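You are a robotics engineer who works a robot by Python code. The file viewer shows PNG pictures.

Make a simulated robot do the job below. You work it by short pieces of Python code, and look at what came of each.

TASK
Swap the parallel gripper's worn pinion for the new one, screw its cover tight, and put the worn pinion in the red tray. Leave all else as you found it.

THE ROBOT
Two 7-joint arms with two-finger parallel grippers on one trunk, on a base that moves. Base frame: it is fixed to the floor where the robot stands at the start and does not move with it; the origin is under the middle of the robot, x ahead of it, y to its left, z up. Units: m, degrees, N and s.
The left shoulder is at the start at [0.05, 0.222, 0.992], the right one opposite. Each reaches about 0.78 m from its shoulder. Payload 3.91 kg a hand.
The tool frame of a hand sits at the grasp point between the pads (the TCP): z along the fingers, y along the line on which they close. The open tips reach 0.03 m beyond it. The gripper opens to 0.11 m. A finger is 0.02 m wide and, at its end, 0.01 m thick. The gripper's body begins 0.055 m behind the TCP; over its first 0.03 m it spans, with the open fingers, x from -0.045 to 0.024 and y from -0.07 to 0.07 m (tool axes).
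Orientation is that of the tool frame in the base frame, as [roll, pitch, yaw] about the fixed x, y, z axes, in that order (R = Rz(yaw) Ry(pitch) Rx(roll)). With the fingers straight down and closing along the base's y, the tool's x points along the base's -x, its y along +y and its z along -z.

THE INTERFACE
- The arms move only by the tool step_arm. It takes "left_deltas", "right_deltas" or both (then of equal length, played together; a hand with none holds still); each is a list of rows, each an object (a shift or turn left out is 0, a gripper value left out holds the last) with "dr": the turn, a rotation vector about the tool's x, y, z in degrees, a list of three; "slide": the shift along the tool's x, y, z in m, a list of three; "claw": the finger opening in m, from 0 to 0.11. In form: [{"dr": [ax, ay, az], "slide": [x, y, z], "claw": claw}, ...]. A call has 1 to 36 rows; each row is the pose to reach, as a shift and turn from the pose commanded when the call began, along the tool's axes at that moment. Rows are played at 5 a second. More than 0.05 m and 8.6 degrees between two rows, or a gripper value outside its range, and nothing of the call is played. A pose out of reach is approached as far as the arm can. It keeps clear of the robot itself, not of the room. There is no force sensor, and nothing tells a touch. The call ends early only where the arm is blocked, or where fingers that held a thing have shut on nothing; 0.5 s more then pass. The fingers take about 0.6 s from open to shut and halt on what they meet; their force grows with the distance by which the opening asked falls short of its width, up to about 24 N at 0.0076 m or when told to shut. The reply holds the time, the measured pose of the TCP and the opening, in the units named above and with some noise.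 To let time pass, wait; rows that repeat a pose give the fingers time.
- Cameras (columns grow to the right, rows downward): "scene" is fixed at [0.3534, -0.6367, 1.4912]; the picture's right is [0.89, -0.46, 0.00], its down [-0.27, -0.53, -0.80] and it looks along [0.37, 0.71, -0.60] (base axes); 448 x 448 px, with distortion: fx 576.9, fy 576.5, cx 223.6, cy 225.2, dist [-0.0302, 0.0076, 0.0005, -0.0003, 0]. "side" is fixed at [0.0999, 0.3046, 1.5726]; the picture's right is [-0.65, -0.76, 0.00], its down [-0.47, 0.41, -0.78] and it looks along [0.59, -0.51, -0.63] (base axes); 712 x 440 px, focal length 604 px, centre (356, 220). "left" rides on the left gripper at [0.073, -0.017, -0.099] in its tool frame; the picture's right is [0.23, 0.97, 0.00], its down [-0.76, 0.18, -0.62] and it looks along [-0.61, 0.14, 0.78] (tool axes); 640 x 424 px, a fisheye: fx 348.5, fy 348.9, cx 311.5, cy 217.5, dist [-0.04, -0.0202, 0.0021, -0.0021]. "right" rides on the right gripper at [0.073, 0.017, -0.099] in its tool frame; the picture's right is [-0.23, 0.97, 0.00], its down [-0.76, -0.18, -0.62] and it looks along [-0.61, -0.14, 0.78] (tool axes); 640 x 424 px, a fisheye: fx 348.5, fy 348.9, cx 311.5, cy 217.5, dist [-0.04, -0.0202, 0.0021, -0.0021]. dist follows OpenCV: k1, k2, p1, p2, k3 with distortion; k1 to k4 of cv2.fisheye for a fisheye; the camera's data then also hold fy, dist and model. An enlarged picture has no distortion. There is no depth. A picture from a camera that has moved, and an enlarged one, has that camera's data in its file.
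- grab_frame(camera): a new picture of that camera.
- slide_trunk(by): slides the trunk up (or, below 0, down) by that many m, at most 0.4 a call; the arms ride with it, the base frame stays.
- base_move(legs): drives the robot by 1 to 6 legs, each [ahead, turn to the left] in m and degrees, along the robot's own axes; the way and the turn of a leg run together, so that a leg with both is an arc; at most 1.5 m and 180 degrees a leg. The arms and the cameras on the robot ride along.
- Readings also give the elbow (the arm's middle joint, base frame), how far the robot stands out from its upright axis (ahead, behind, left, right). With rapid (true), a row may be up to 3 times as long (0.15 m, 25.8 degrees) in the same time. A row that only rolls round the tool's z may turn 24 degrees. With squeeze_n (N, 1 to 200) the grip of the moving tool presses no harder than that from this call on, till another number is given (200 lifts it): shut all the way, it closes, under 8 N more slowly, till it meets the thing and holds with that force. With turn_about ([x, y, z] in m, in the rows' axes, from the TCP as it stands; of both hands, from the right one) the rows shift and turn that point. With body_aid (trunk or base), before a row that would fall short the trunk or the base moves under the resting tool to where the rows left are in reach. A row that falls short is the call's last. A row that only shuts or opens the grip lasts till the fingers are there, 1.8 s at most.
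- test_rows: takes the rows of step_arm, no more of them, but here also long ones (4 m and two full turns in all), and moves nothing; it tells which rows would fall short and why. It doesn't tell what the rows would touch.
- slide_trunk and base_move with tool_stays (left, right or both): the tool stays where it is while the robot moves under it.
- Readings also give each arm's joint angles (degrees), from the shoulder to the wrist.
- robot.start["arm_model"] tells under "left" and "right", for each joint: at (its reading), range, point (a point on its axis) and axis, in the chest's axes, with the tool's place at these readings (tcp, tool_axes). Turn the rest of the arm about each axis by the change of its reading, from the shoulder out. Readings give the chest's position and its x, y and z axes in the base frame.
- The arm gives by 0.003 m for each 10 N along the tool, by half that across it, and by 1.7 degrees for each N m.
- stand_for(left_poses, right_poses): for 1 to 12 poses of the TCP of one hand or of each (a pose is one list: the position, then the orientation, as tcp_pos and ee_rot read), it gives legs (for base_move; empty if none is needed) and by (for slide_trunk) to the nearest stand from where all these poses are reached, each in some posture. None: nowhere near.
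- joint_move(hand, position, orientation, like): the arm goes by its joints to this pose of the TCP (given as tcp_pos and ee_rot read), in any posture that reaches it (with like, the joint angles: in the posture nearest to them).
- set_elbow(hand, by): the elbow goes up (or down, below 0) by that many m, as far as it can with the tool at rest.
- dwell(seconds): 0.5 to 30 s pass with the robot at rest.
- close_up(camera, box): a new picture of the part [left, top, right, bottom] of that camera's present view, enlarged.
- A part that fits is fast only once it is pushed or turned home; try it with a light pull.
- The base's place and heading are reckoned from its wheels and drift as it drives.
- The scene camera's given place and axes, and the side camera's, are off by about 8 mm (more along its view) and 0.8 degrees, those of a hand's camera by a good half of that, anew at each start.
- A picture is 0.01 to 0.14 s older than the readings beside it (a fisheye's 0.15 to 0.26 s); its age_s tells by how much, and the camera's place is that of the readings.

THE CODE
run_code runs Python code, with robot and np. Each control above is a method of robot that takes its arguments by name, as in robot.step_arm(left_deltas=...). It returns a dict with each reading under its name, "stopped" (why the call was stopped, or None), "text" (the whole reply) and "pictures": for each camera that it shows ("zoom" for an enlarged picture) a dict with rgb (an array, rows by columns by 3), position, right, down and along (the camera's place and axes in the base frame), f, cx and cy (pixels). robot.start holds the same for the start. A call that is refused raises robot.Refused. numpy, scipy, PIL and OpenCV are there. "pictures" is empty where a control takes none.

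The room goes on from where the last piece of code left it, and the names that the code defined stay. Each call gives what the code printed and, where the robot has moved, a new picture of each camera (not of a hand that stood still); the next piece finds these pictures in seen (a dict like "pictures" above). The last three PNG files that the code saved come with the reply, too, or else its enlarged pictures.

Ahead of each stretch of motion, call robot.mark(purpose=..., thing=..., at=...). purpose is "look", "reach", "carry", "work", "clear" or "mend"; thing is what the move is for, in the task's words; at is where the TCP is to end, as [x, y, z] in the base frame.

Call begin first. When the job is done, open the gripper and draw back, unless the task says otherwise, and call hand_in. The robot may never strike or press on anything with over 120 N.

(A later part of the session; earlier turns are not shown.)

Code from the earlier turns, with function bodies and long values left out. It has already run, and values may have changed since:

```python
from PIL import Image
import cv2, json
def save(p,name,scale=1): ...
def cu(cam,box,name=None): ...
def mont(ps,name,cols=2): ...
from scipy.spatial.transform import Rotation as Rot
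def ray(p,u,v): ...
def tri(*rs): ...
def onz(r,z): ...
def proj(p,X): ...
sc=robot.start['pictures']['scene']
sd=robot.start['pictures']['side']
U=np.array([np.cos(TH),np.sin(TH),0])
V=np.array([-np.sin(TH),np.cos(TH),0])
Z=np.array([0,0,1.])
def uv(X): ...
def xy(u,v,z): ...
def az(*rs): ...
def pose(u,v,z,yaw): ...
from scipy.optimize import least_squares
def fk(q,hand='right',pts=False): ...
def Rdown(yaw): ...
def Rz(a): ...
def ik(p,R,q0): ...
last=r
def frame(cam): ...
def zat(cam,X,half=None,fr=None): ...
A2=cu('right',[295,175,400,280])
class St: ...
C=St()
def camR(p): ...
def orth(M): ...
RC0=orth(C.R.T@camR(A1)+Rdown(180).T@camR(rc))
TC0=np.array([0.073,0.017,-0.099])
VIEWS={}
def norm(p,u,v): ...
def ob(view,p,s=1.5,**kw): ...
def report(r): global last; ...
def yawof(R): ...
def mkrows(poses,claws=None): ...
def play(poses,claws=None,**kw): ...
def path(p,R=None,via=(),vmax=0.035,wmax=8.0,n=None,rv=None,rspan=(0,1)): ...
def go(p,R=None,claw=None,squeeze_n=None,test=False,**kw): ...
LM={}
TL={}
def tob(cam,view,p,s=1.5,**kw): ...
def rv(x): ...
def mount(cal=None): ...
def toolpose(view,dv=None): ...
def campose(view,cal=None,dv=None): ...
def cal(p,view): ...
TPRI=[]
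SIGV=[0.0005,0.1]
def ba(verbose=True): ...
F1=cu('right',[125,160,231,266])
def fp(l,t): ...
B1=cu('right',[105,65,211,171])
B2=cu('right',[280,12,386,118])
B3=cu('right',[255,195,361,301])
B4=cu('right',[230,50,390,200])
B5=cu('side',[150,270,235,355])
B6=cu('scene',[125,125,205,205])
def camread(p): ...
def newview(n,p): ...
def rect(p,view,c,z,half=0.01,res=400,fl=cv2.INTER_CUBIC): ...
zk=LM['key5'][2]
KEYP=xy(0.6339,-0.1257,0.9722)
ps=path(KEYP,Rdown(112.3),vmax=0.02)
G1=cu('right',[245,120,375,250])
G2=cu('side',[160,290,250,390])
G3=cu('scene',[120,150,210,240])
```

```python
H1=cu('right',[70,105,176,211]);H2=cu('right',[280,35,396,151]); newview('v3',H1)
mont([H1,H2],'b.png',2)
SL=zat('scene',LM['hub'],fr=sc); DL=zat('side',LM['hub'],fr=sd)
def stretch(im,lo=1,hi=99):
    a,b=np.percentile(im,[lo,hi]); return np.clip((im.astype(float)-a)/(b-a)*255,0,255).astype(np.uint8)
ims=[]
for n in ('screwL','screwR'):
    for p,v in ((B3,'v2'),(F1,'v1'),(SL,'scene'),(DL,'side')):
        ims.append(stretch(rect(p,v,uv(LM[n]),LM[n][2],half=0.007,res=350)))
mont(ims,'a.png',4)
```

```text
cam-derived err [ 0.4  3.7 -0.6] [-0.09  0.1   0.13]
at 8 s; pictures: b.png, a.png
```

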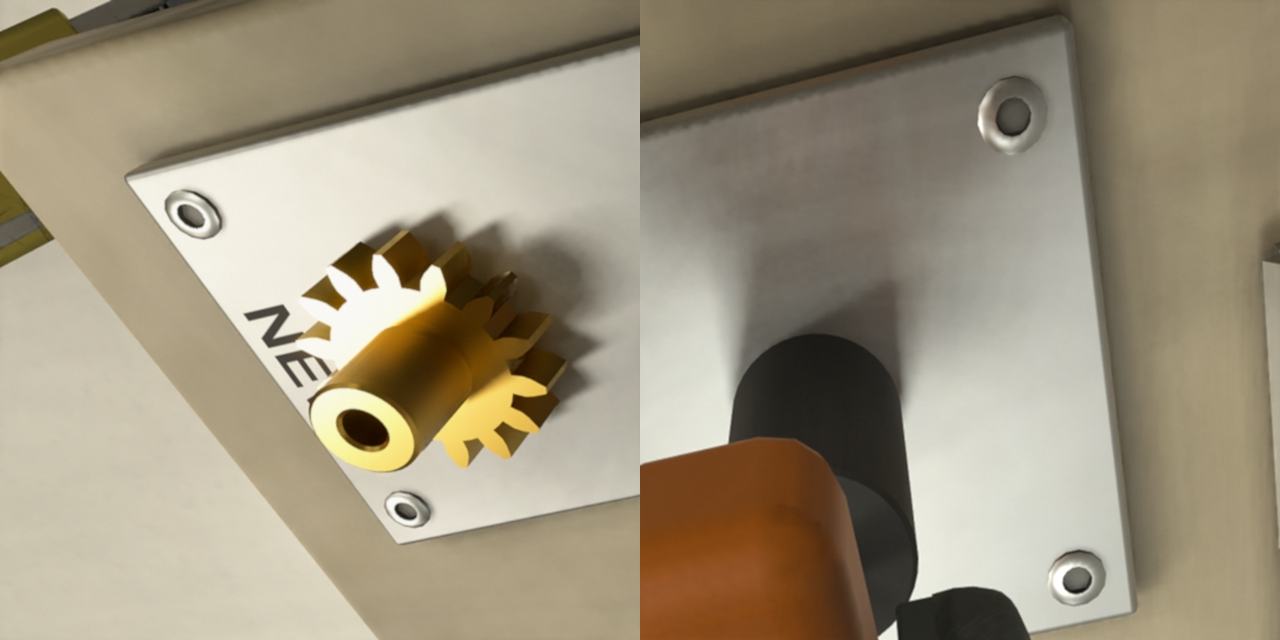

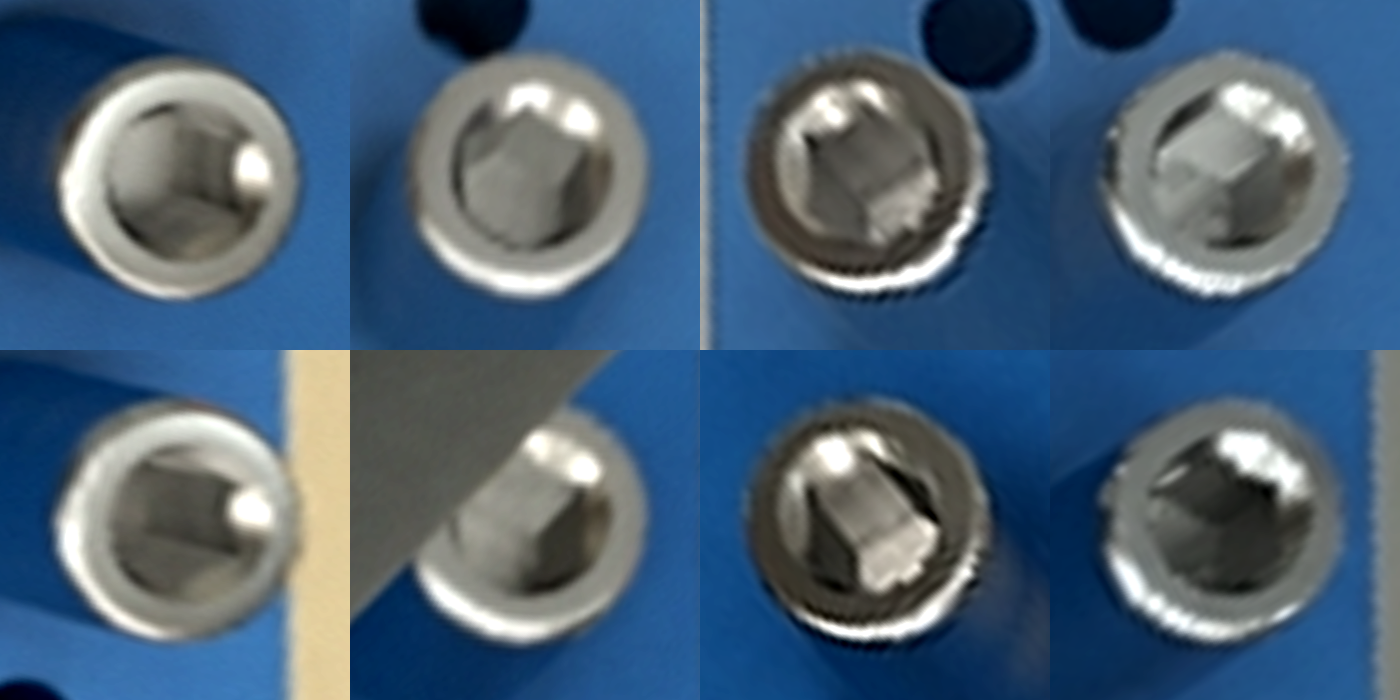

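```python
ob('v3',H1,nNL=(191,214),nNR=(406,510),newp=(363,430)); ob('v3',H2,nFL=(373,117),nFR=(437,579))
ba(False)
def chain(*segs):
    """segs: dicts for path(); returns joined poses"""
    p0,R0=C.p.copy(),C.R.copy(); out=[]
    for s in segs:
        out+=path(**s); C.p,C.R=out[-1][0].copy(),out[-1][1].copy()
    C.p,C.R=p0,R0; return out
s=LM['screwL']; tgt=np.array([s[0],s[1],1.030])
ps=chain(dict(p=C.p+[0,0,0.06],n=5),dict(p=tgt,via=[C.p+[0,0,0.085],tgt+[0,0,0.025]],rv=np.radians([0,0,-209.9]),n=31))
print(robot.test_rows(right_deltas=mkrows(ps))['text'])
```

```text
rms 0.36 []
right hand would fall short: row 30, 31, 32, 33, 34, 35, 36 (row 30: joint 6, 7 at its end (1 is at the shoulder); short by 0.001 m and 48.0 degrees; another posture of the arm reaches the last pose; with body_aid the robot looks for a place from which the rows are in reach)
at 8 s; pictures: scene, side
```

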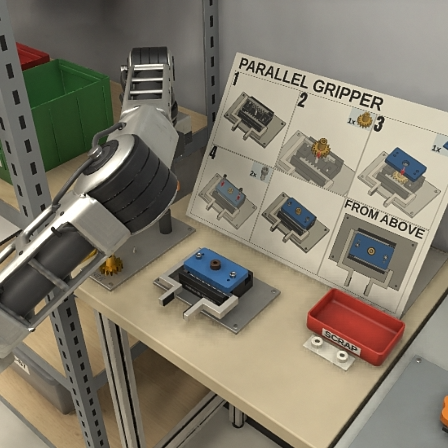

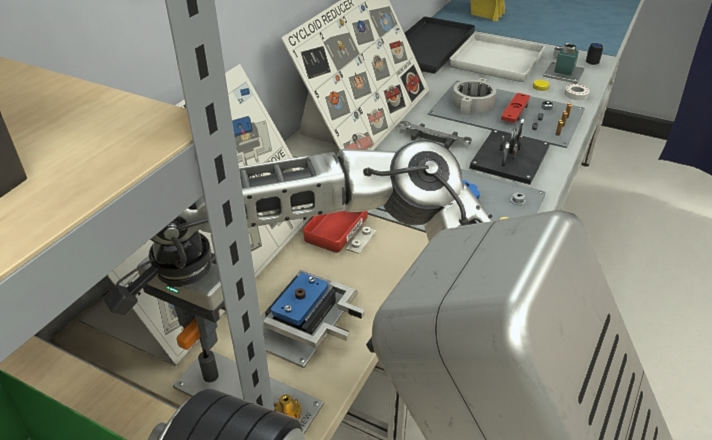

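```python
import re
def probe(p,sign,y0=112.3):
    ps=[(p,Rdown(y0))]+[(p,Rdown(y0+sign*8*i)) for i in range(1,32)]
    t=robot.test_rows(right_deltas=mkrows(ps))['text']
    m=re.search(r'row (\d+)',t)
    return (y0+sign*8*(int(m.group(1))-1), t[t.find('('):][:110]) if m else t
for n in ('screwL','screwR'):
  s=LM[n]
  for dz in (0,0.08,0.14,0.2,0.24):
    p=np.array([s[0],s[1],1.03-dz]); print(n,dz,probe(p,-1),probe(p,1))
```

```text
screwL 0 (-71.7, '(row 24: joint 6, 7 at its end (1 is at the shoulder); short by 0.002 m and 49.0 degrees; another posture of t') (248.3, '(row 18: joint 6, 7 at its end (1 is at the shoulder); short by 0.001 m and 9.0 degrees; another posture of th')
screwL 0.08 (-71.7, '(row 24: joint 6, 7 at its end (1 is at the shoulder); short by 0.002 m and 45.0 degrees; another posture of t') (248.3, '(row 18: joint 7 at its end (1 is at the shoulder); short by 0.0 m and 7.0 degrees; another posture of the arm')
screwL 0.14 (-71.7, '(row 24: joint 7 at its end (1 is at the shoulder); short by 0.001 m and 45.0 degrees; another posture of the ') (248.3, '(row 18: joint 7 at its end (1 is at the shoulder); short by 0.0 m and 7.0 degrees; another posture of the arm')
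screwL 0.2 (-71.7, '(row 24: joint 7 at its end (1 is at the shoulder); short by 0.0 m and 46.0 degrees; another posture of the ar') (248.3, '(row 18: joint 7 at its end (1 is at the shoulder); short by 0.0 m and 7.0 degrees; another posture of the arm')
screwL 0.24 (-71.7, '(row 24: joint 7 at its end (1 is at the shoulder); short by 0.001 m and 46.0 degrees; another posture of the ') (248.3, '(row 18: joint 7 at its end (1 is at the shoulder); short by 0.0 m and 7.0 degrees; another posture of the arm')
screwR 0 (-71.7, '(row 24: joint 6, 7 at its end (1 is at the shoulder); short by 0.002 m and 61.0 degrees; another posture of t') (232.3, '(row 16: joint 6, 7 at its end (1 is at the shoulder); short by 0.002 m and 4.0 degrees; another posture of th')
screwR 0.08 (-71.7, '(row 24: joint 6, 7 at its end (1 is at the shoulder); short by 0.001 m and 57.0 degrees; another posture of t') (240.3, '(row 17: joint 7 at its end (1 is at the shoulder); short by 0.001 m and 10.0 degrees; another posture of the ')
screwR 0.14 (-71.7, '(row 24: joint 7 at its end (1 is at the shoulder); short by 0.0 m and 57.0 degrees; another posture of the ar') (240.3, '(row 17: joint 7 at its end (1 is at the shoulder); short by 0.0 m and 10.0 degrees; another posture of the ar')
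screwR 0.2 (-71.7, '(row 24: joint 7 at its end (1 is at the shoulder); short by 0.0 m and 57.0 degrees; another posture of the ar') (240.3, '(row 17: joint 7 at its end (1 is at the shoulder); short by 0.001 m and 9.0 degrees; another posture of the a')
screwR 0.24 (-71.7, '(row 24: joint 7 at its end (1 is at the shoulder); short by 0.0 m and 57.0 degrees; another posture of the ar') (240.3, '(row 17: joint 7 at its end (1 is at the shoulder); short by 0.001 m and 9.0 degrees; another posture of the a')
at 8 s; pictures: scene, side
```

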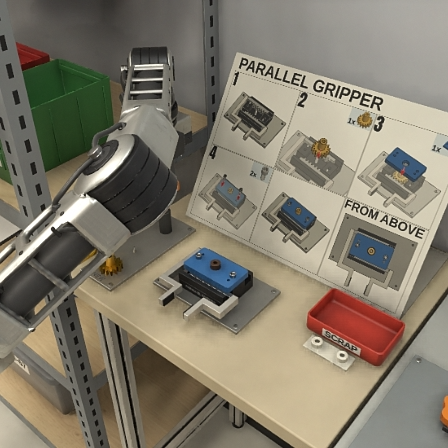

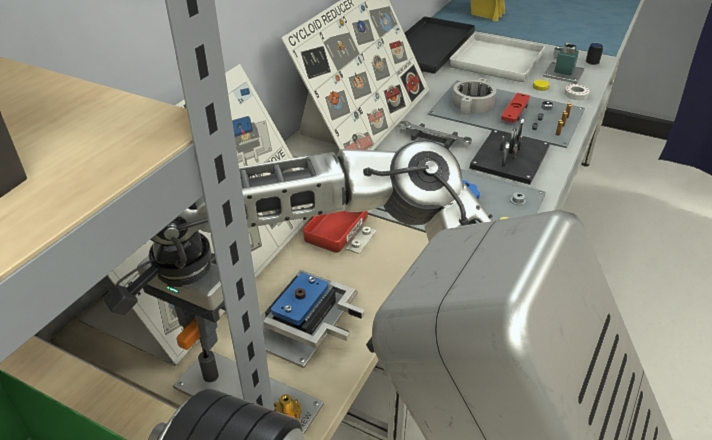

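```python
def mkrows(poses,claws=None):
    rows=[]; prev=np.zeros(3)
    for i,(p,R) in enumerate(poses):
        w=np.degrees(Rot.from_matrix(C.R.T@R).as_rotvec()); a=np.linalg.norm(w)
        if a>1e-6: w=min([w+k*360*w/a for k in (-1,0,1)],key=lambda x:np.linalg.norm(x-prev))
        prev=w
        d={'slide':[round(float(x),6) for x in C.R.T@(p-C.p)],'dr':[round(float(x),4) for x in w]}
        if claws is not None and claws[i] is not None: d['claw']=float(claws[i])
        rows.append(d)
    return rows
for n in ('screwL','screwR'):
  s=LM[n]
  for dz in (0,0.1):
    p=np.array([s[0],s[1],1.03-dz]); print(n,dz,probe(p,-1),probe(p,1))
print(robot.test_rows(right_deltas=mkrows(ps))['text'])
```

```text
screwL 0 (-127.7, '(row 31: joint 3, 7 at its end (1 is at the shoulder); short by 0.002 m and 6.0 degrees; another posture of th') (248.3, '(row 18: joint 6, 7 at its end (1 is at the shoulder); short by 0.001 m and 9.0 degrees; another posture of th')
screwL 0.1 (-119.7, '(row 30: joint 3, 7 at its end (1 is at the shoulder); short by 0.002 m and 4.0 degrees; another posture of th') (248.3, '(row 18: joint 7 at its end (1 is at the shoulder); short by 0.0 m and 7.0 degrees; another posture of the arm')
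screwR 0 (-135.7, '(row 32: joint 3, 7 at its end (1 is at the shoulder); short by 0.001 m and 8.0 degrees; another posture of th') (232.3, '(row 16: joint 6, 7 at its end (1 is at the shoulder); short by 0.002 m and 4.0 degrees; another posture of th')
screwR 0.1 (-127.7, '(row 31: joint 3, 7 at its end (1 is at the shoulder); short by 0.001 m and 6.0 degrees; another posture of th') (240.3, '(row 17: joint 7 at its end (1 is at the shoulder); short by 0.0 m and 10.0 degrees; another posture of the ar')
every row is in reach
at 8 s; pictures: scene, side
```

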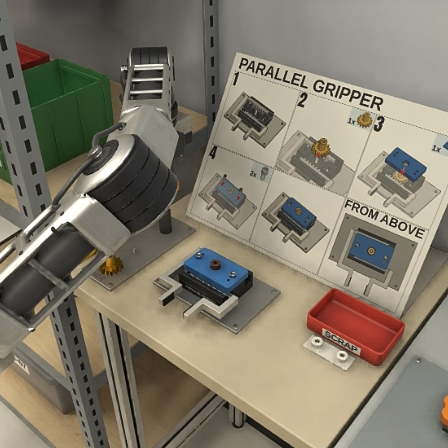

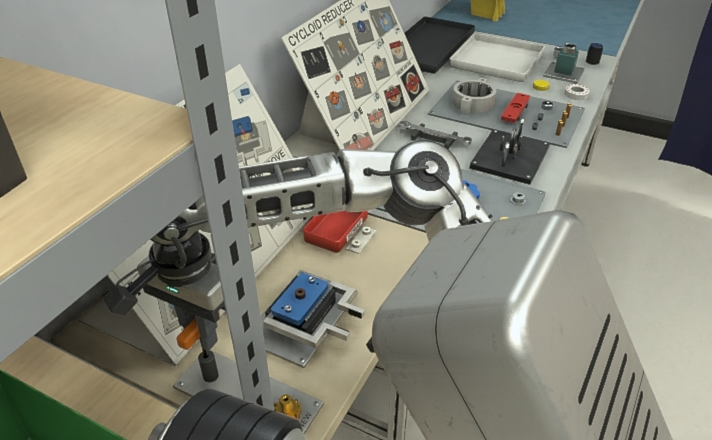

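```python
robot.mark(purpose="carry",thing="hex key to the cover's left screw",at=[float(x) for x in tgt])
r=play(ps)
def look(X,name='a.png',cams=('right','scene','side')):
    out={}
    for c in cams:
        fr=frame(c)
        if c=='right':
            t,Rm=mount(); R=C.R@Rm; fr=dict(fr); fr.update(position=C.p+C.R@t,right=R[:,0],down=R[:,1],along=R[:,2])
        else: fr=cal(fr,c)
        out[c]=zat(c,X,fr=fr)
    if name:
        ims=[np.asarray(out[c]['rgb']) for c in cams]
        H=max(i.shape[0] for i in ims)
        Image.fromarray(np.hstack([np.pad(i,((0,H-i.shape[0]),(0,0),(0,0))) for i in ims]).astype(np.uint8)).save(name)
    return out
L=look(LM['screwL']+[0,0,0.005]); newview('v4',L['right'])
```

```text
t 15.3 cmd [ 0.5832 -0.2518  1.03  ] yaw -97.6 err [-0.4  0.8  0.2] [ 0.04 -0.14  0.1 ] fk [ 1.2  0.4 -0.1] gap 0.0171 q [146.7, 44.7, -132.1, 83.6, -54.1, 97.6, 154.7] chest z 0.9915 
cam-derived err [0.4 0.1 1. ] [-0.01 -0.    0.1 ]
at 15 s; pictures: scene, right, side, a.png
```

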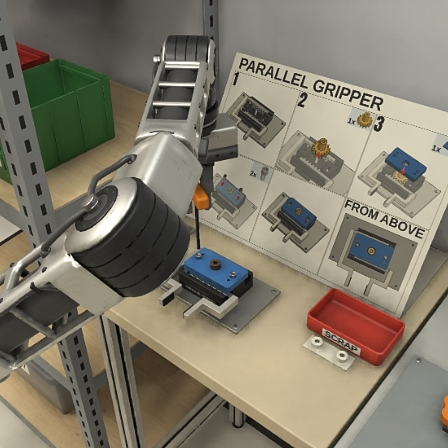

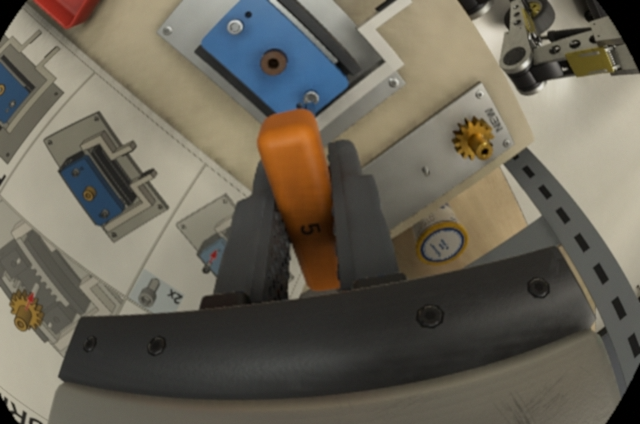

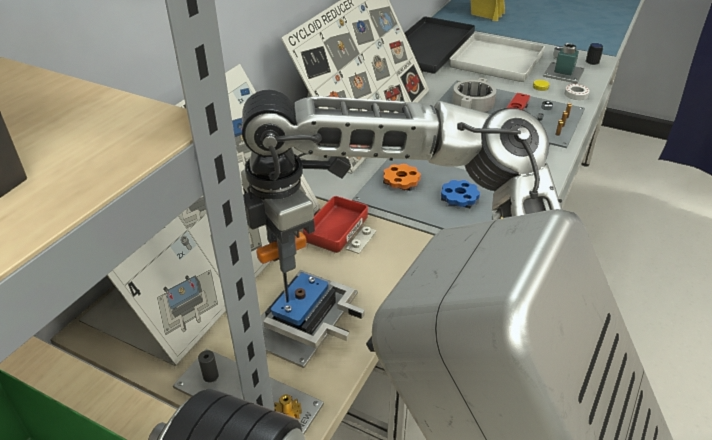

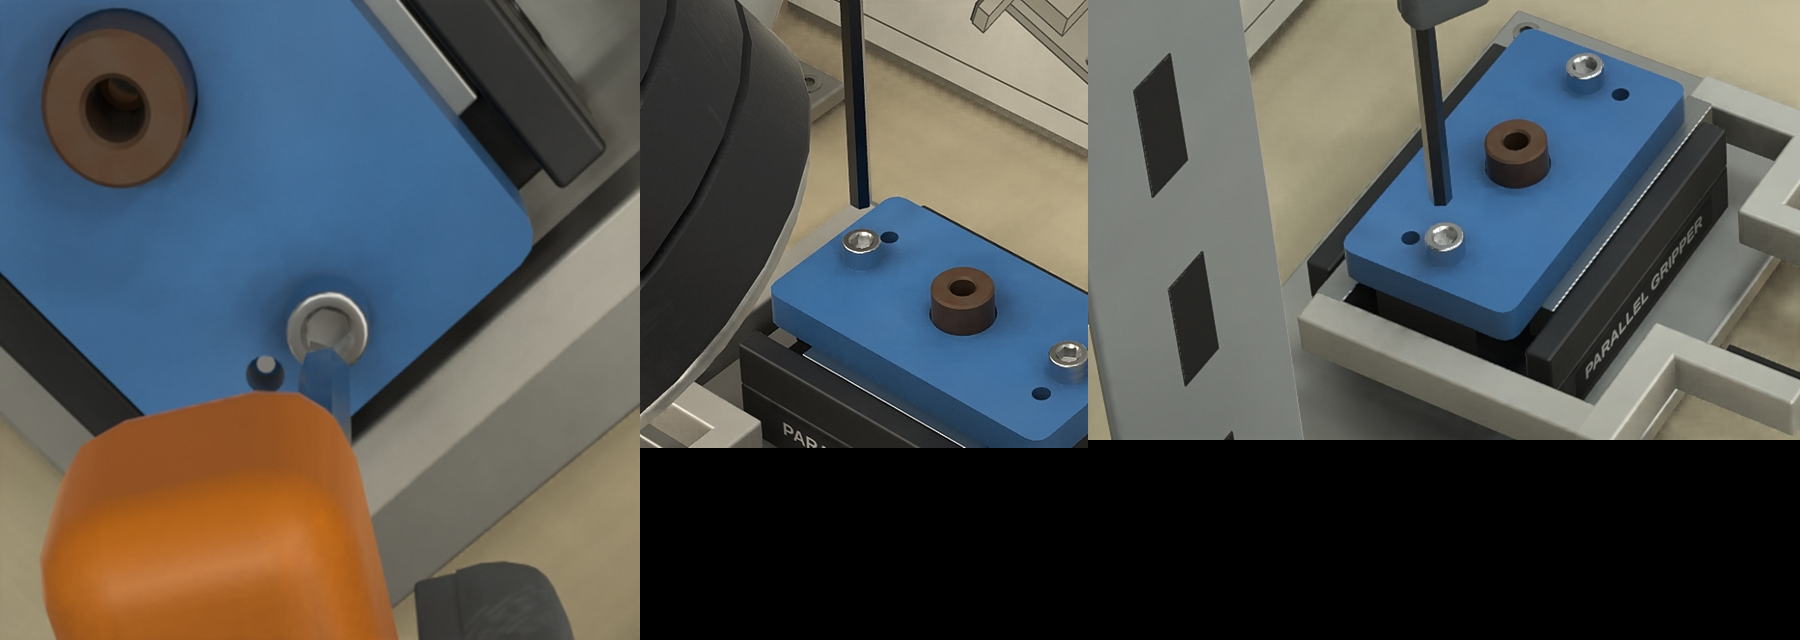

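```python
J1=cu('right',[155,0,265,106]);J2=cu('right',[385,70,520,190])
mont([J1,J2],'b.png',2)
def crop(p,u,v,h=40,s=7,marks=(),lines=()):
    im=np.asarray(p['rgb']).astype(np.uint8); u=int(round(u));v=int(round(v))
    M=np.array([[s,0,-(u-h)*s],[0,s,-(v-h)*s]],float)
    o=cv2.warpAffine(im,M,(2*h*s,2*h*s),flags=cv2.INTER_CUBIC)
    st=10 if h<=60 else 20
    for k in range((u-h)//st*st+st,u+h,st):
        x=(k-u+h)*s; cv2.line(o,(x,0),(x,8),(255,255,0),1); cv2.putText(o,str(k),(x-12,20),0,0.38,(255,255,0),1)
    for k in range((v-h)//st*st+st,v+h,st):
        y=(k-v+h)*s; cv2.line(o,(0,y),(8,y),(255,255,0),1); cv2.putText(o,str(k),(10,y+4),0,0.38,(255,255,0),1)
    for a,b in marks: cv2.circle(o,(int(round((a-u+h)*s*4)),int(round((b-v+h)*s*4))),6,(255,0,0),-1,cv2.LINE_AA,2)
    for l in lines: cv2.polylines(o,[np.round((np.array(l)-[u-h,v-h])*s*4).astype(np.int32)],False,(0,255,0),1,cv2.LINE_AA,2)
    return o
mont([crop(L['right'],326,345,70,4),crop(L['scene'],220,222),crop(L['side'],354,218)],'a.png',3)
```

```text
at 15 s; pictures: b.png, a.png
```

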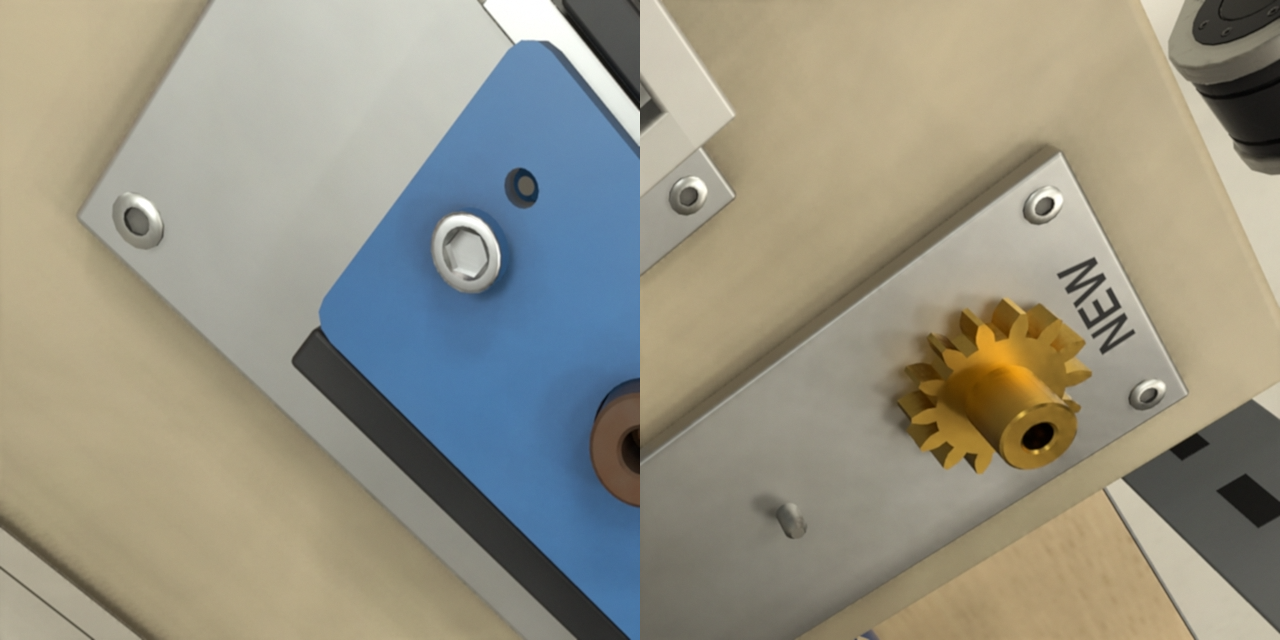

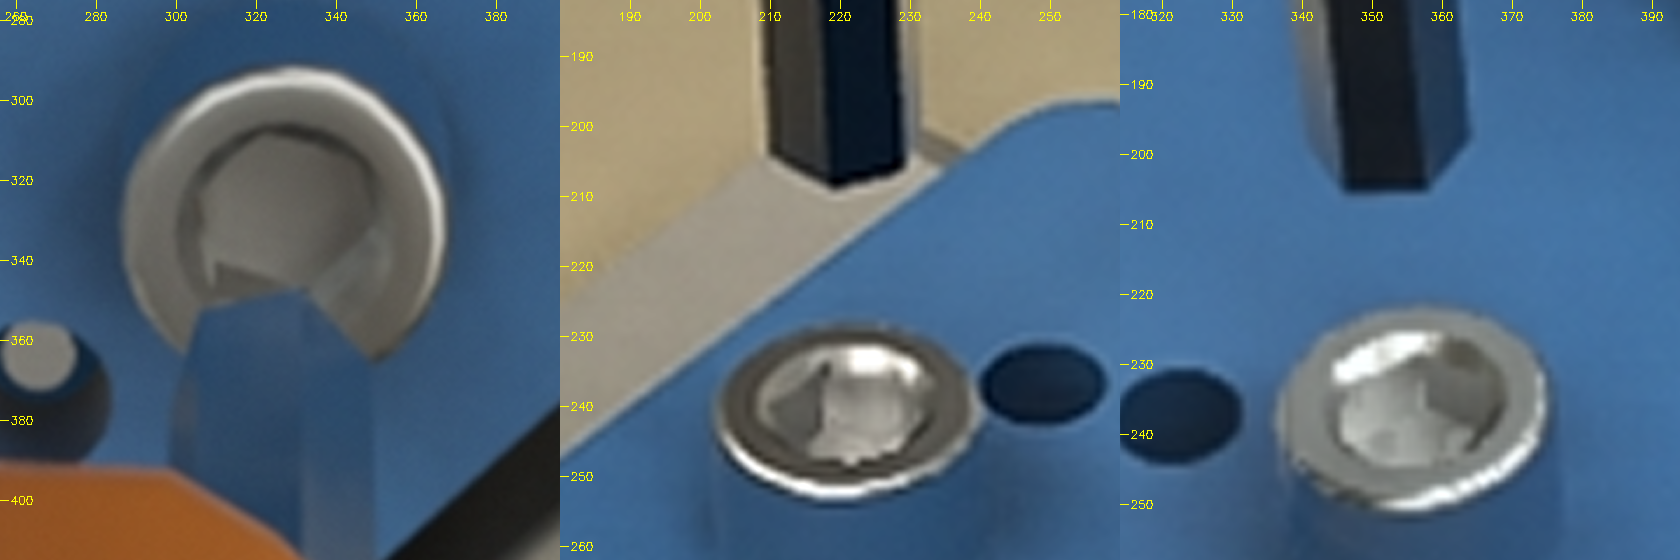

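```python
ob('v4',L['right'],screwL=(327,331),hub=(115,108),dowL=(265,374))
ob('v4',J1,baseFR=(137,220),screwR=(466,253),dowR=(522,188))
ob('v4',J2,baseNL=(48,196),nNR=(404,206),nNL=(508,395),newp=(398,436))
ob('scene',L['scene'],s=0.7,screwL=(221,239.3),dowL=(249,236.8)); ob('side',L['side'],s=0.7,screwL=(356,235.3),dowL=(322,237.5))
ba()
def fithex(obs,X0,a0):
    def f(x):
        r=[]
        for p,pts in obs:
            an=np.radians(x[3]+60*np.arange(6)); Vx=x[:3]+x[4]*np.stack([np.cos(an),np.sin(an),0*an],1)
            q=proj(p,Vx)
            for k,pt in pts.items(): r+=list(q[k%6]-pt)
        return np.array(r)
    s=least_squares(f,np.r_[X0,a0,0.0029],x_scale=[1e-3,1e-3,1e-3,1,1e-3]); return s.x,s.fun
x,res=fithex([(cal(L['right'],'v4'),{0:(331,346.5),1:(306,352),-1:(349,366),2:(298,377)}),(cal(L['scene'],'scene'),{-1:(209.7,204),0:(219.3,209),1:(229.6,206.3)}),(cal(L['side'],'side'),{-3:(341.3,199),-2:(346,205.5),-1:(357.7,205.2),0:(364.4,197.7)})],C.p-[0,0,.108],-97.6)
print(uv(x[:3])*1000,x[3:],res.round(1))
for sh1 in (0,-1):
  for sh2 in (0,-1):
    x,res=fithex([(cal(L['scene'],'scene'),{-1+sh1:(209.7,204),0+sh1:(219.3,209),1+sh1:(229.6,206.3)}),(cal(L['side'],'side'),{-3+sh2:(341.3,199),-2+sh2:(346,205.5),-1+sh2:(357.7,205.2),0+sh2:(364.4,197.7)})],C.p-[0,0,.108],-97.6)
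    print(sh1,sh2,uv(x[:3])*1000,x[3:],res.round(1))
mont([stretch(rect(L['right'],'v4',uv(LM['screwL']),LM['screwL'][2],half=0.007,res=500)),stretch(rect(J1,'v4',uv(LM['screwR']),LM['screwL'][2],half=0.007,res=500))],'a.png')
```

```text
rms 0.43 []
scene [  2.75  -2.38 -10.53] [-0.32 -0.06  0.74] +- [3.8 3.  3.5] [0.22 0.24 0.12]
side [ 2.77 -0.12 -3.94] [ 0.   -0.41 -0.36] +- [2.7 2.2 2.8] [0.15 0.17 0.16]
mount [-2.62 -0.95  4.81] [0.18 0.25 0.06] +- [0.4 0.4 1.1] [0.09 0.1  0.11]
v1 [ 0.49  0.96 -0.14] [ 0.03  0.01 -0.04]
v2 [-0.04 -0.13  0.  ] [-0.02 -0.01 -0.05]
v3 [-0.31 -0.23  0.34] [-0.01  0.02  0.02]
v4 [-0.08 -0.34 -0.12] [-0.04 -0.01  0.1 ]
baseFL [ 629.57 -208.06  866.19] +- [0.6 0.5 1.3]
baseFR [ 630.56 -361.96  866.18] +- [0.7 0.7 1.3]
baseNL [ 535.89 -208.7   866.19] +- [0.4 0.5 1.3]
baseNR [ 536.79 -362.48  866.19] +- [1.  1.2 1.3]
dowL [ 593.52 -251.21  905.35] +- [0.4 0.4 1.2]
dowR [ 572.97 -319.3   905.35] +- [0.5 0.5 1.2]
holdL [ 584.48 -469.93  870.51] +- [0.9 0.9 1.5]
holdR [ 584.81 -509.79  870.51] +- [1.  1.  1.5]
hub [ 583.21 -285.37  913.81] +- [0.5 0.5 1.3]
key5 [ 634.06 -125.01  980.89] +- [0.5 0.5 1.2]
keyhole [ 633.98 -125.06  909.25] +- [0.7 0.5 1.5]
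nFL [663.52 -95.55 866.78] +- [0.4 0.5 1.3]
nFR [ 663.99 -154.32  866.77] +- [0.4 0.4 1.3]
nNL [480.16 -96.8  866.77] +- [0.5 0.5 1.3]
nNR [ 480.59 -155.64  866.77] +- [0.5 0.5 1.3]
newp [ 507.18 -126.1   895.38] +- [0.4 0.5 1.2]
screwL [ 583.09 -251.33  911.05] +- [0.4 0.4 1.2]
screwR [ 583.41 -319.25  911.02] +- [0.5 0.5 1.2]
tool mF [  9.59 -55.14  29.36] +- [0.2 0.3 1. ]
tool mB [ -9.64 -55.18  29.35] +- [0.2 0.3 1. ]
tool pF [ 9.59 55.07 29.38] +- [0.2 0.2 1. ]
tool pB [-9.64 55.11 29.37] +- [0.2 0.2 1. ]
tool pF2 [ 9.61 25.06 29.45] +- [0.3 0.2 1.1]
tool pB2 [-9.68 24.93 29.39] +- [0.3 0.3 1.1]
[ 583.4077 -251.6461  923.9136] [-127.5731    0.0029] [ 0.2 -0.3 -0.1 -0.1 -0.2 -0.9  0.5 -0.5  0.6 -0.5 -0.4 -0.9  0.2 -0.8 -1.3 -0.4 -0.5  0.4 -0.2  0.3 -0.6  0.1]
0 0 [ 583.277  -251.7737  923.8551] [-128.0342    0.0029] [ 0.7  0.1 -0.5 -0.3  0.1 -0.2 -0.3 -0.4  0.3  0.3  0.4  0.3  0.   0.2]
0 -1 [ 582.2746 -251.3463  924.3615] [-89.4861   0.0027] [ 1.5  3.2  2.8 -1.7 -1.5 -4.9  3.5 -2.4 -0.1 -0.8 -1.5  2.2  0.9  4.3]
-1 0 [ 584.2    -252.2136  922.8921] [-106.7971    0.0028] [ 5.2 -2.7 -2.7 -1.  -2.7  3.9 -1.2  2.8  2.5  1.2  1.5 -1.8 -2.9 -2.4]
-1 -1 [ 583.277  -251.7737  923.8551] [-68.0342   0.0029] [ 0.7  0.1 -0.5 -0.3  0.1 -0.2 -0.3 -0.4  0.3  0.3  0.4  0.3  0.   0.2]
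at 15 s; pictures: a.png
```

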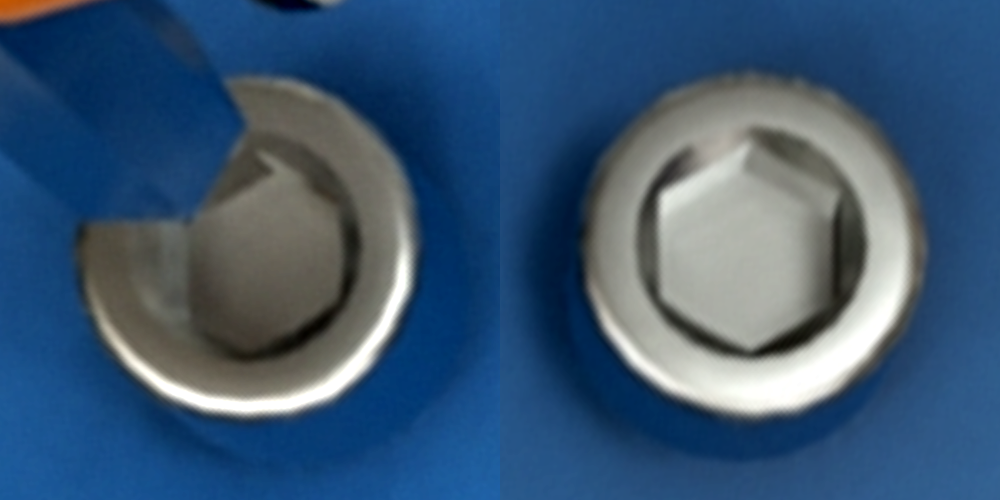

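```python
p4,R4=toolpose('v4'); TIP=R4.T@(xy(.5834077,-.2516461,.9239136)-p4); print('TIP',TIP*1000,'true-cmd',uv(p4-C.p)*1000)
OFF=xy(.5834077,-.2516461,.9239136)-(C.p+C.R@TIP); print(uv(OFF)*1000)
def tipto(X,yaw): 
    R=Rdown(yaw); return X-OFF-R@TIP,R
p,R=tipto(LM['screwL']+[0,0,0.0015],-67.6)
robot.mark(purpose="work",thing="unscrew the cover's left screw with the hex key",at=[float(x) for x in p-[0,0,0.0045]])
r=go(p,R)
def hexpts(X,a,r=0.00289):
    an=np.radians(a+60*np.arange(7)); return X+r*np.stack([np.cos(an),np.sin(an),0*an],1)
def circ(X,r,n=48):
    an=np.linspace(0,2*np.pi,n+1); return X+r*np.stack([np.cos(an),np.sin(an),0*an],1)
def keylook(X,name='a.png',ov=True):
    L=look(X,None); t,R=camread(L['right']); tip=C.p+C.R@TIP+OFF; ims=[]
    for c in ('right','scene','side'):
        if c=='right':
            q=cal(L[c],'tool'); ct=proj(q,TIP)[0]; ln=[proj(q,hexpts(TIP,30))]; ims.append(crop(L[c],*ct,70,4,lines=ln if ov else []))
        else:
            q=cal(L[c],c); ct=proj(q,X)[0]; ims.append(crop(L[c],*ct,40,7,lines=[proj(q,hexpts(tip,yawof(R)+30))] if ov else []))
    mont(ims,name,3); return L
L=keylook(LM['screwL'])
```

```text
TIP [ -0.32     0.0126 106.2518] true-cmd [ 0.0773 -0.0486  0.1656]
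[ 0.1064 -0.1416  0.1654]
t 16.7 cmd [ 0.583  -0.2515  1.0186] yaw -67.6 err [2.  0.8 0.3] [ 0.  -0.1  0.2] fk [1.7 0.  0. ] gap 0.0171 q [143.0, 47.3, -127.1, 85.2, -57.6, 98.5, 126.9] chest z 0.9915 
cam-derived err [2.2 2.4 1.4] [ 0.14 -0.19  0.03]
at 17 s; pictures: scene, right, side, a.png
```

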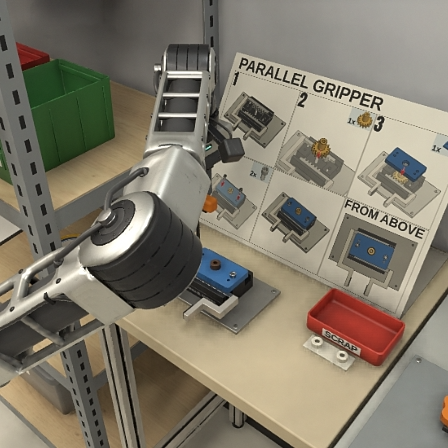

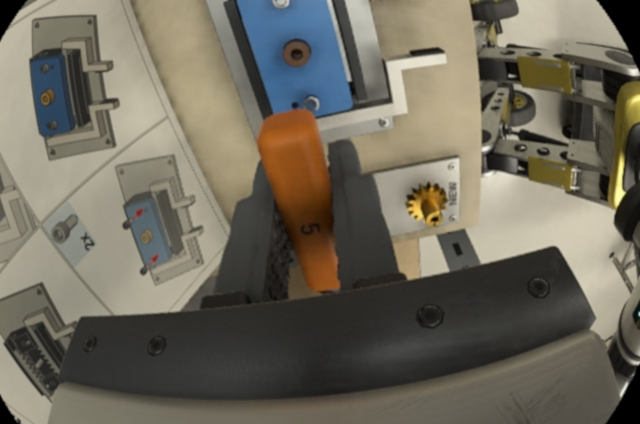

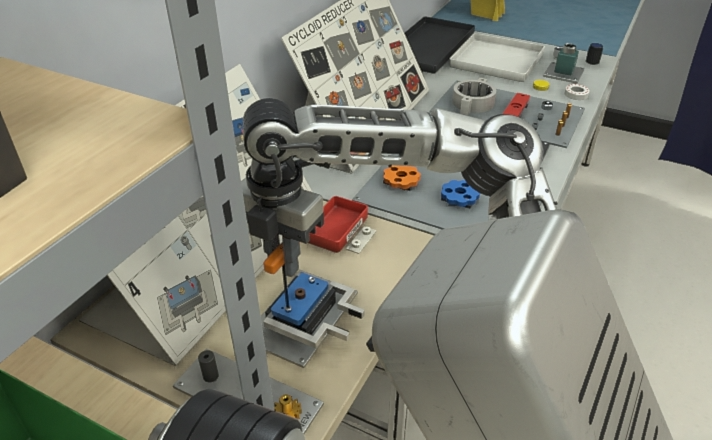

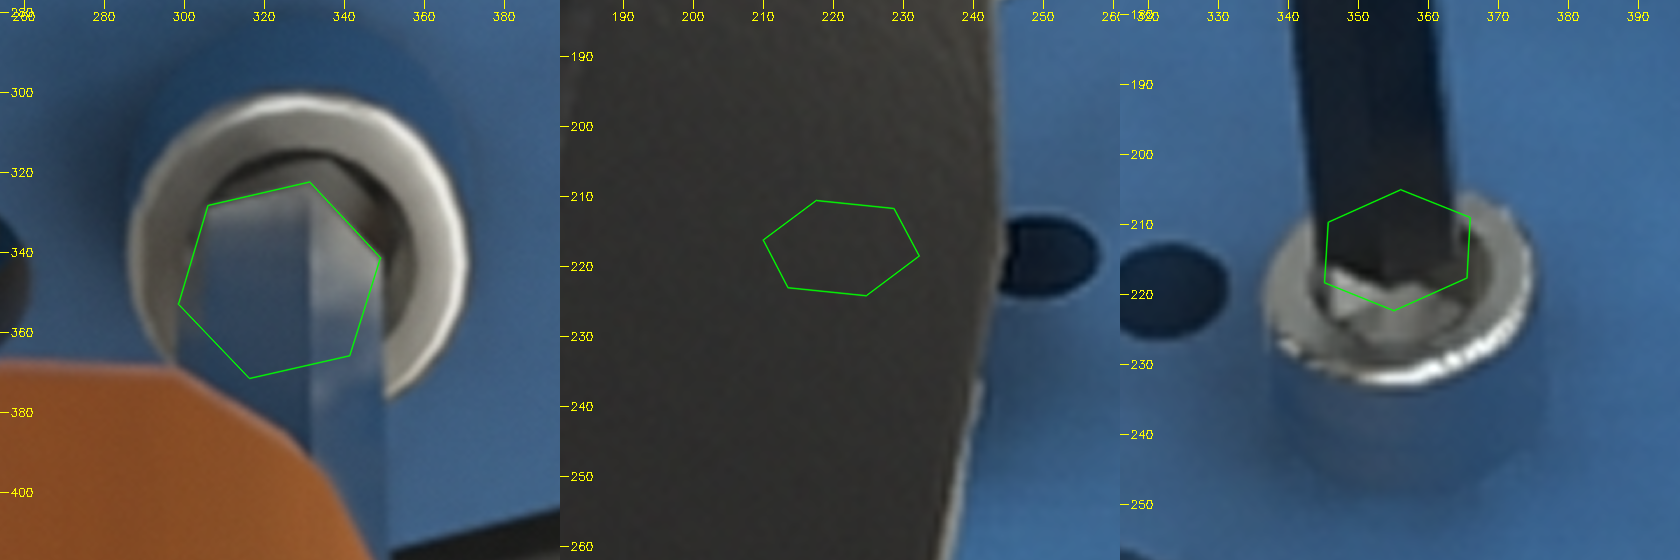

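```python
from scipy.ndimage import map_coordinates, gaussian_filter
def handcam(p,dp=np.zeros(3)):
    """calibrated world pose of a hand picture: commanded position, read orientation"""
    R=orth(camR(p))@RC0.T; t,Rm=mount(); Rc=R@Rm
    q=dict(p); q.update(position=C.p+dp+R@t,right=Rc[:,0],down=Rc[:,1],along=Rc[:,2],toolR=R,toolp=C.p+dp); return q
def findcirc(q,X,r,rng=0.002,arc=(0,360),w=0.00018,along=None,cap=40):
    im=gaussian_filter(np.asarray(q['rgb']).astype(float),(0.6,0.6,0))
    an=np.radians(np.linspace(arc[0],arc[1],72,endpoint=False)); e=np.stack([np.cos(an),np.sin(an),0*an],1)
    def sc_(cs):
        o=[]
        for rr in (r-w,r+w):
            px=proj(q,(cs[:,None,:]+rr*e[None]).reshape(-1,3))
            o.append(np.stack([map_coordinates(im[...,k],[px[:,1],px[:,0]],order=1,mode='nearest') for k in range(3)],-1).reshape(len(cs),-1,3))
        g=np.linalg.norm(o[0]-o[1],axis=2); return (cap*np.tanh(g/cap)).mean(1)
    c=np.array(X,float)
    for R_,n in ((rng,33),(rng/10,13)):
        g=np.linspace(-R_,R_,n)
        cs=c+(np.array([[a,b,0] for a in g for b in g]) if along is None else g[:,None]*along)
        s=sc_(cs); c=cs[s.argmax()]
    return c,s.max()
q=handcam(L['right']); yw=yawof(C.R)
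for r_ in (0.0047,0.0048,0.0049,0.005,0.0051):
    c,s=findcirc(q,LM['screwL'],r_,arc=(yw-13-125,yw-13+125)); print(r_,uv(c-LM['screwL'])*1000,s,proj(q,c))
def solve_d(q,px,X,qs,pxs,tl):
    """tool shift such that X lies on the hand ray and tool point tl on the fixed camera's ray"""
    o,d=ray(q,*px); o2,d2=ray(qs,*pxs); tp=q['toolp']+q['toolR']@tl
    return tri((X-o,d),(o2-tp,d2))
qs=cal(L['side'],'side'); pxs=proj(qs,C.p+C.R@TIP+OFF)[0]+[-1.5,-3.2]
d,e=solve_d(q,(329,341.5),LM['screwL'],qs,pxs,TIP); tip=C.p+d+q['toolR']@TIP
print(uv(d)*1000,e,'tip-screw',uv(tip-LM['screwL'])*1000)
for n,r_ in (('hub',.007),('hub',.0067),('dowL',.0023),('dowL',.0022)):
    c,s=findcirc(handcam(L['right'],d),LM[n],r_); print(n,uv(c-LM[n])*1000,s)
```

```text
0.0047 [-0.2106  0.3907  0.    ] 38.73798901630076 [[327.6422 341.9335]]
0.0048 [-0.2863  0.4482  0.    ] 38.69932067389279 [[328.4126 342.2847]]
0.0049 [-0.3047  0.4916  0.    ] 37.58504334064138 [[328.6572 342.6241]]
0.005 [-0.2145  0.6259  0.    ] 32.64810415352445 [[328.132  343.9577]]
0.0051 [-0.0049  0.8109  0.    ] 29.335056255922723 [[326.6675 345.9561]]
[ 0.3117 -0.6537  0.7894] 3.12638780909814e-06 tip-screw [ 0.5509 -0.259   2.1255]
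hub [1.7136 1.0603 0.    ] 14.808700140710092
hub [1.8786 1.3351 0.    ] 13.722833721548705
dowL [0.0305 0.3202 0.    ] 36.44761437103822
dowL [0.0305 0.3202 0.    ] 33.174864788804534
at 17 s; pictures: none, as the robot has not moved
```

```python
p0=C.p+xy(-.0005,.0003,0)
r=play([(p0-[0,0,z],C.R) for z in (0.0005,0.0015,0.003,0.0045,0.0056)])
L=keylook(LM['screwL'],ov=False)
K1=cu('side',[250,225,324,299],'b.png')
```

```text
t 17.8 cmd [ 0.5825 -0.2512  1.013 ] yaw -67.6 err [ 0.5 -0.2  2.6] [ 0.  -0.1 -0. ] fk [0.3 0.6 1.4] gap 0.0171 q [142.8, 47.8, -127.2, 86.2, -58.0, 97.8, 127.5] chest z 0.9922 
cam-derived err [0.3 1.  1.1] [ 0.03 -0.2  -0.07]
at 18 s; pictures: scene, right, side, a.png, b.png
```

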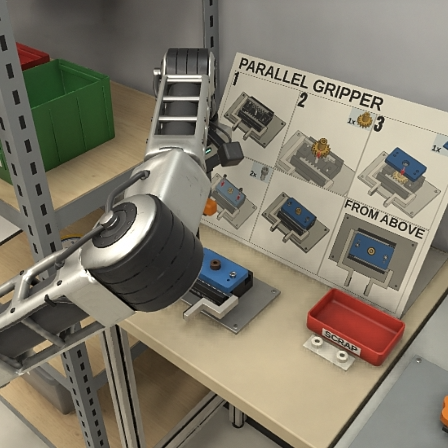

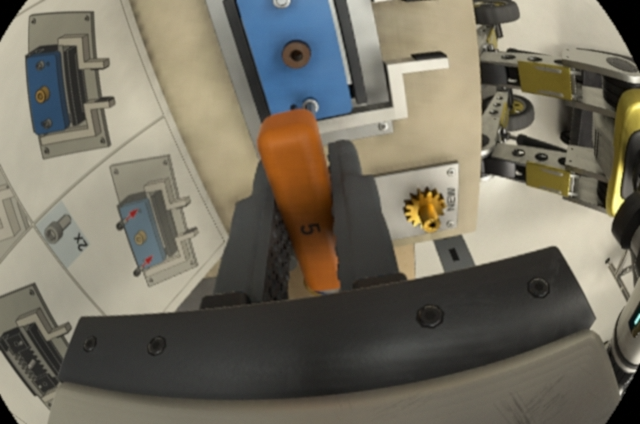

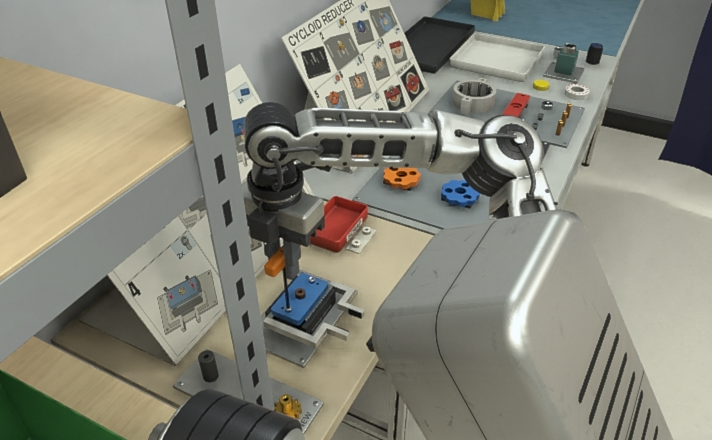

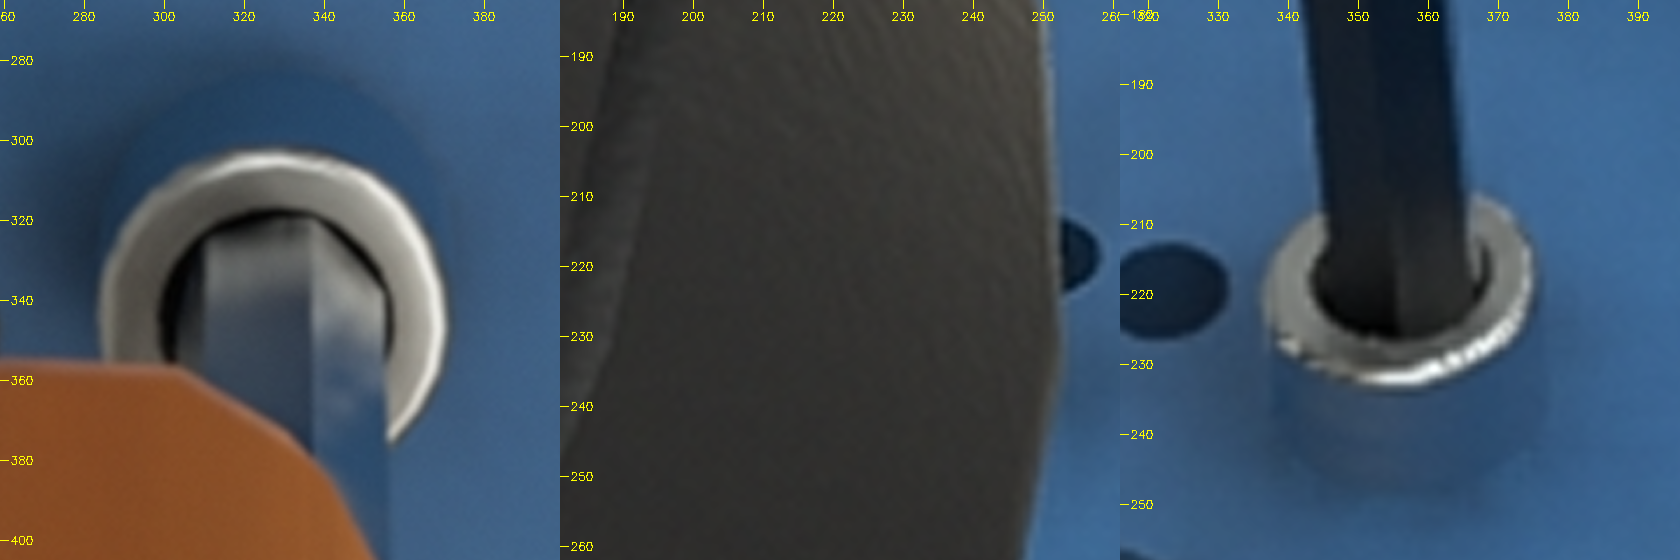

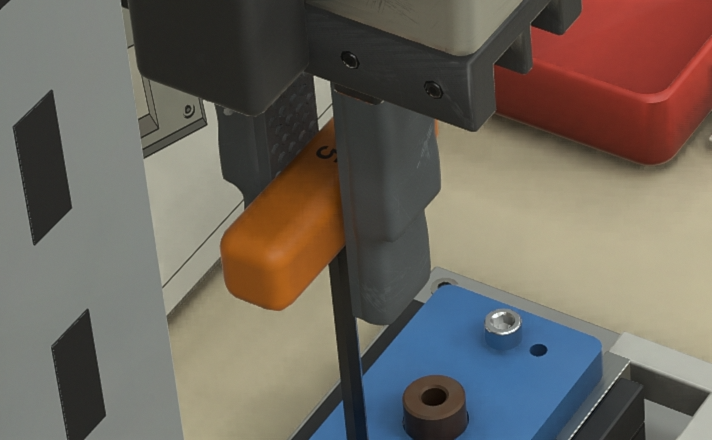

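```python
def depth(p):
    q=handcam(p); yw=yawof(C.R); tip=C.p+q['toolR']@TIP
    c,s=findcirc(q,tip+[0,0,0.002],0.00485,arc=(yw-13-100,yw-13+100))
    o,d=ray(q,*proj(q,c)[0]); X,e=tri((o,d),(tip,q['toolR'][:,2]))
    print('depth in socket mm %.2f  side miss %.2f  score %.0f'%((X-tip)[2]*1000,2*e*1000,s)); return (X-tip)[2]
depth(L['right'])
KB=[245,120,375,250]
def slip(ref=None):
    ref=ref or G1
    g=cu('right',KB); a=cv2.cvtColor(np.asarray(ref['rgb']).astype(np.uint8),cv2.COLOR_RGB2GRAY)[490:590,260:390]; b=cv2.cvtColor(np.asarray(g['rgb']).astype(np.uint8),cv2.COLOR_RGB2GRAY)
    m=cv2.matchTemplate(b,a,cv2.TM_CCOEFF_NORMED); y,x=np.unravel_index(m.argmax(),m.shape); print('label shift px',x-260,y-490,round(float(m.max()),2)); return g
g=slip()
q=cal(L['right'],'tool'); Image.fromarray(crop(L['right'],328,340,70,5,lines=[proj(q,hexpts(TIP,30)),proj(q,hexpts(TIP-[0,0,.003],30))])).save('a.png')
```

```text
depth in socket mm 3.28  side miss 0.24  score 39
label shift px 0 0 0.6
at 18 s; pictures: a.png
```

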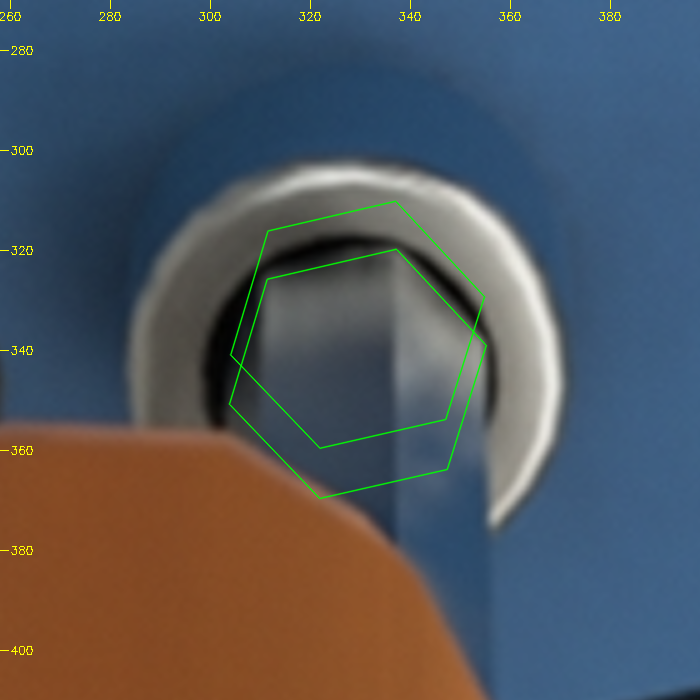

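```python
def roll(total,step=20,about=None,**kw):
    """turn about the vertical through the tool point `about`; + is counter-clockwise from above"""
    about=TIP if about is None else about
    n=max(2,int(np.ceil(abs(total)/step*1.25))); a=0.2; vm=1/(1-a)
    ez=lambda t: vm*t*t/(2*a) if t<a else (1-vm*(1-t)**2/(2*a) if t>1-a else vm*(t-a/2))
    rows=[{'dr':[0,0,-total*ez(i/n)]} for i in range(1,n+1)]
    r=robot.step_arm(right_deltas=rows,turn_about=[float(x) for x in about],**kw)
    c=C.p+C.R@about; C.R=orth(C.R@Rz(-total)); C.p=c-C.R@about; report(r)
    if r['stopped']: print(r['text']); raise RuntimeError('stopped')
    return r
r=roll(40,step=8)
L=keylook(LM['screwL'],ov=False); depth(L['right']); g=slip()
```

```text
t 19.5 cmd [ 0.5827 -0.2511  1.013 ] yaw -27.6 err [0.3 0.  2.6] [-0.16 -0.27  0.1 ] fk [1.7 0.8 0.9] gap 0.0171 q [139.6, 49.1, -121.9, 86.0, -60.5, 100.3, 88.8] chest z 0.9907 
cam-derived err [1. 1. 2.] [-0.07 -0.17 -0.03]
depth in socket mm 3.10  side miss 0.24  score 37
label shift px 0 0 0.81
at 19 s; pictures: scene, right, side, a.png
```

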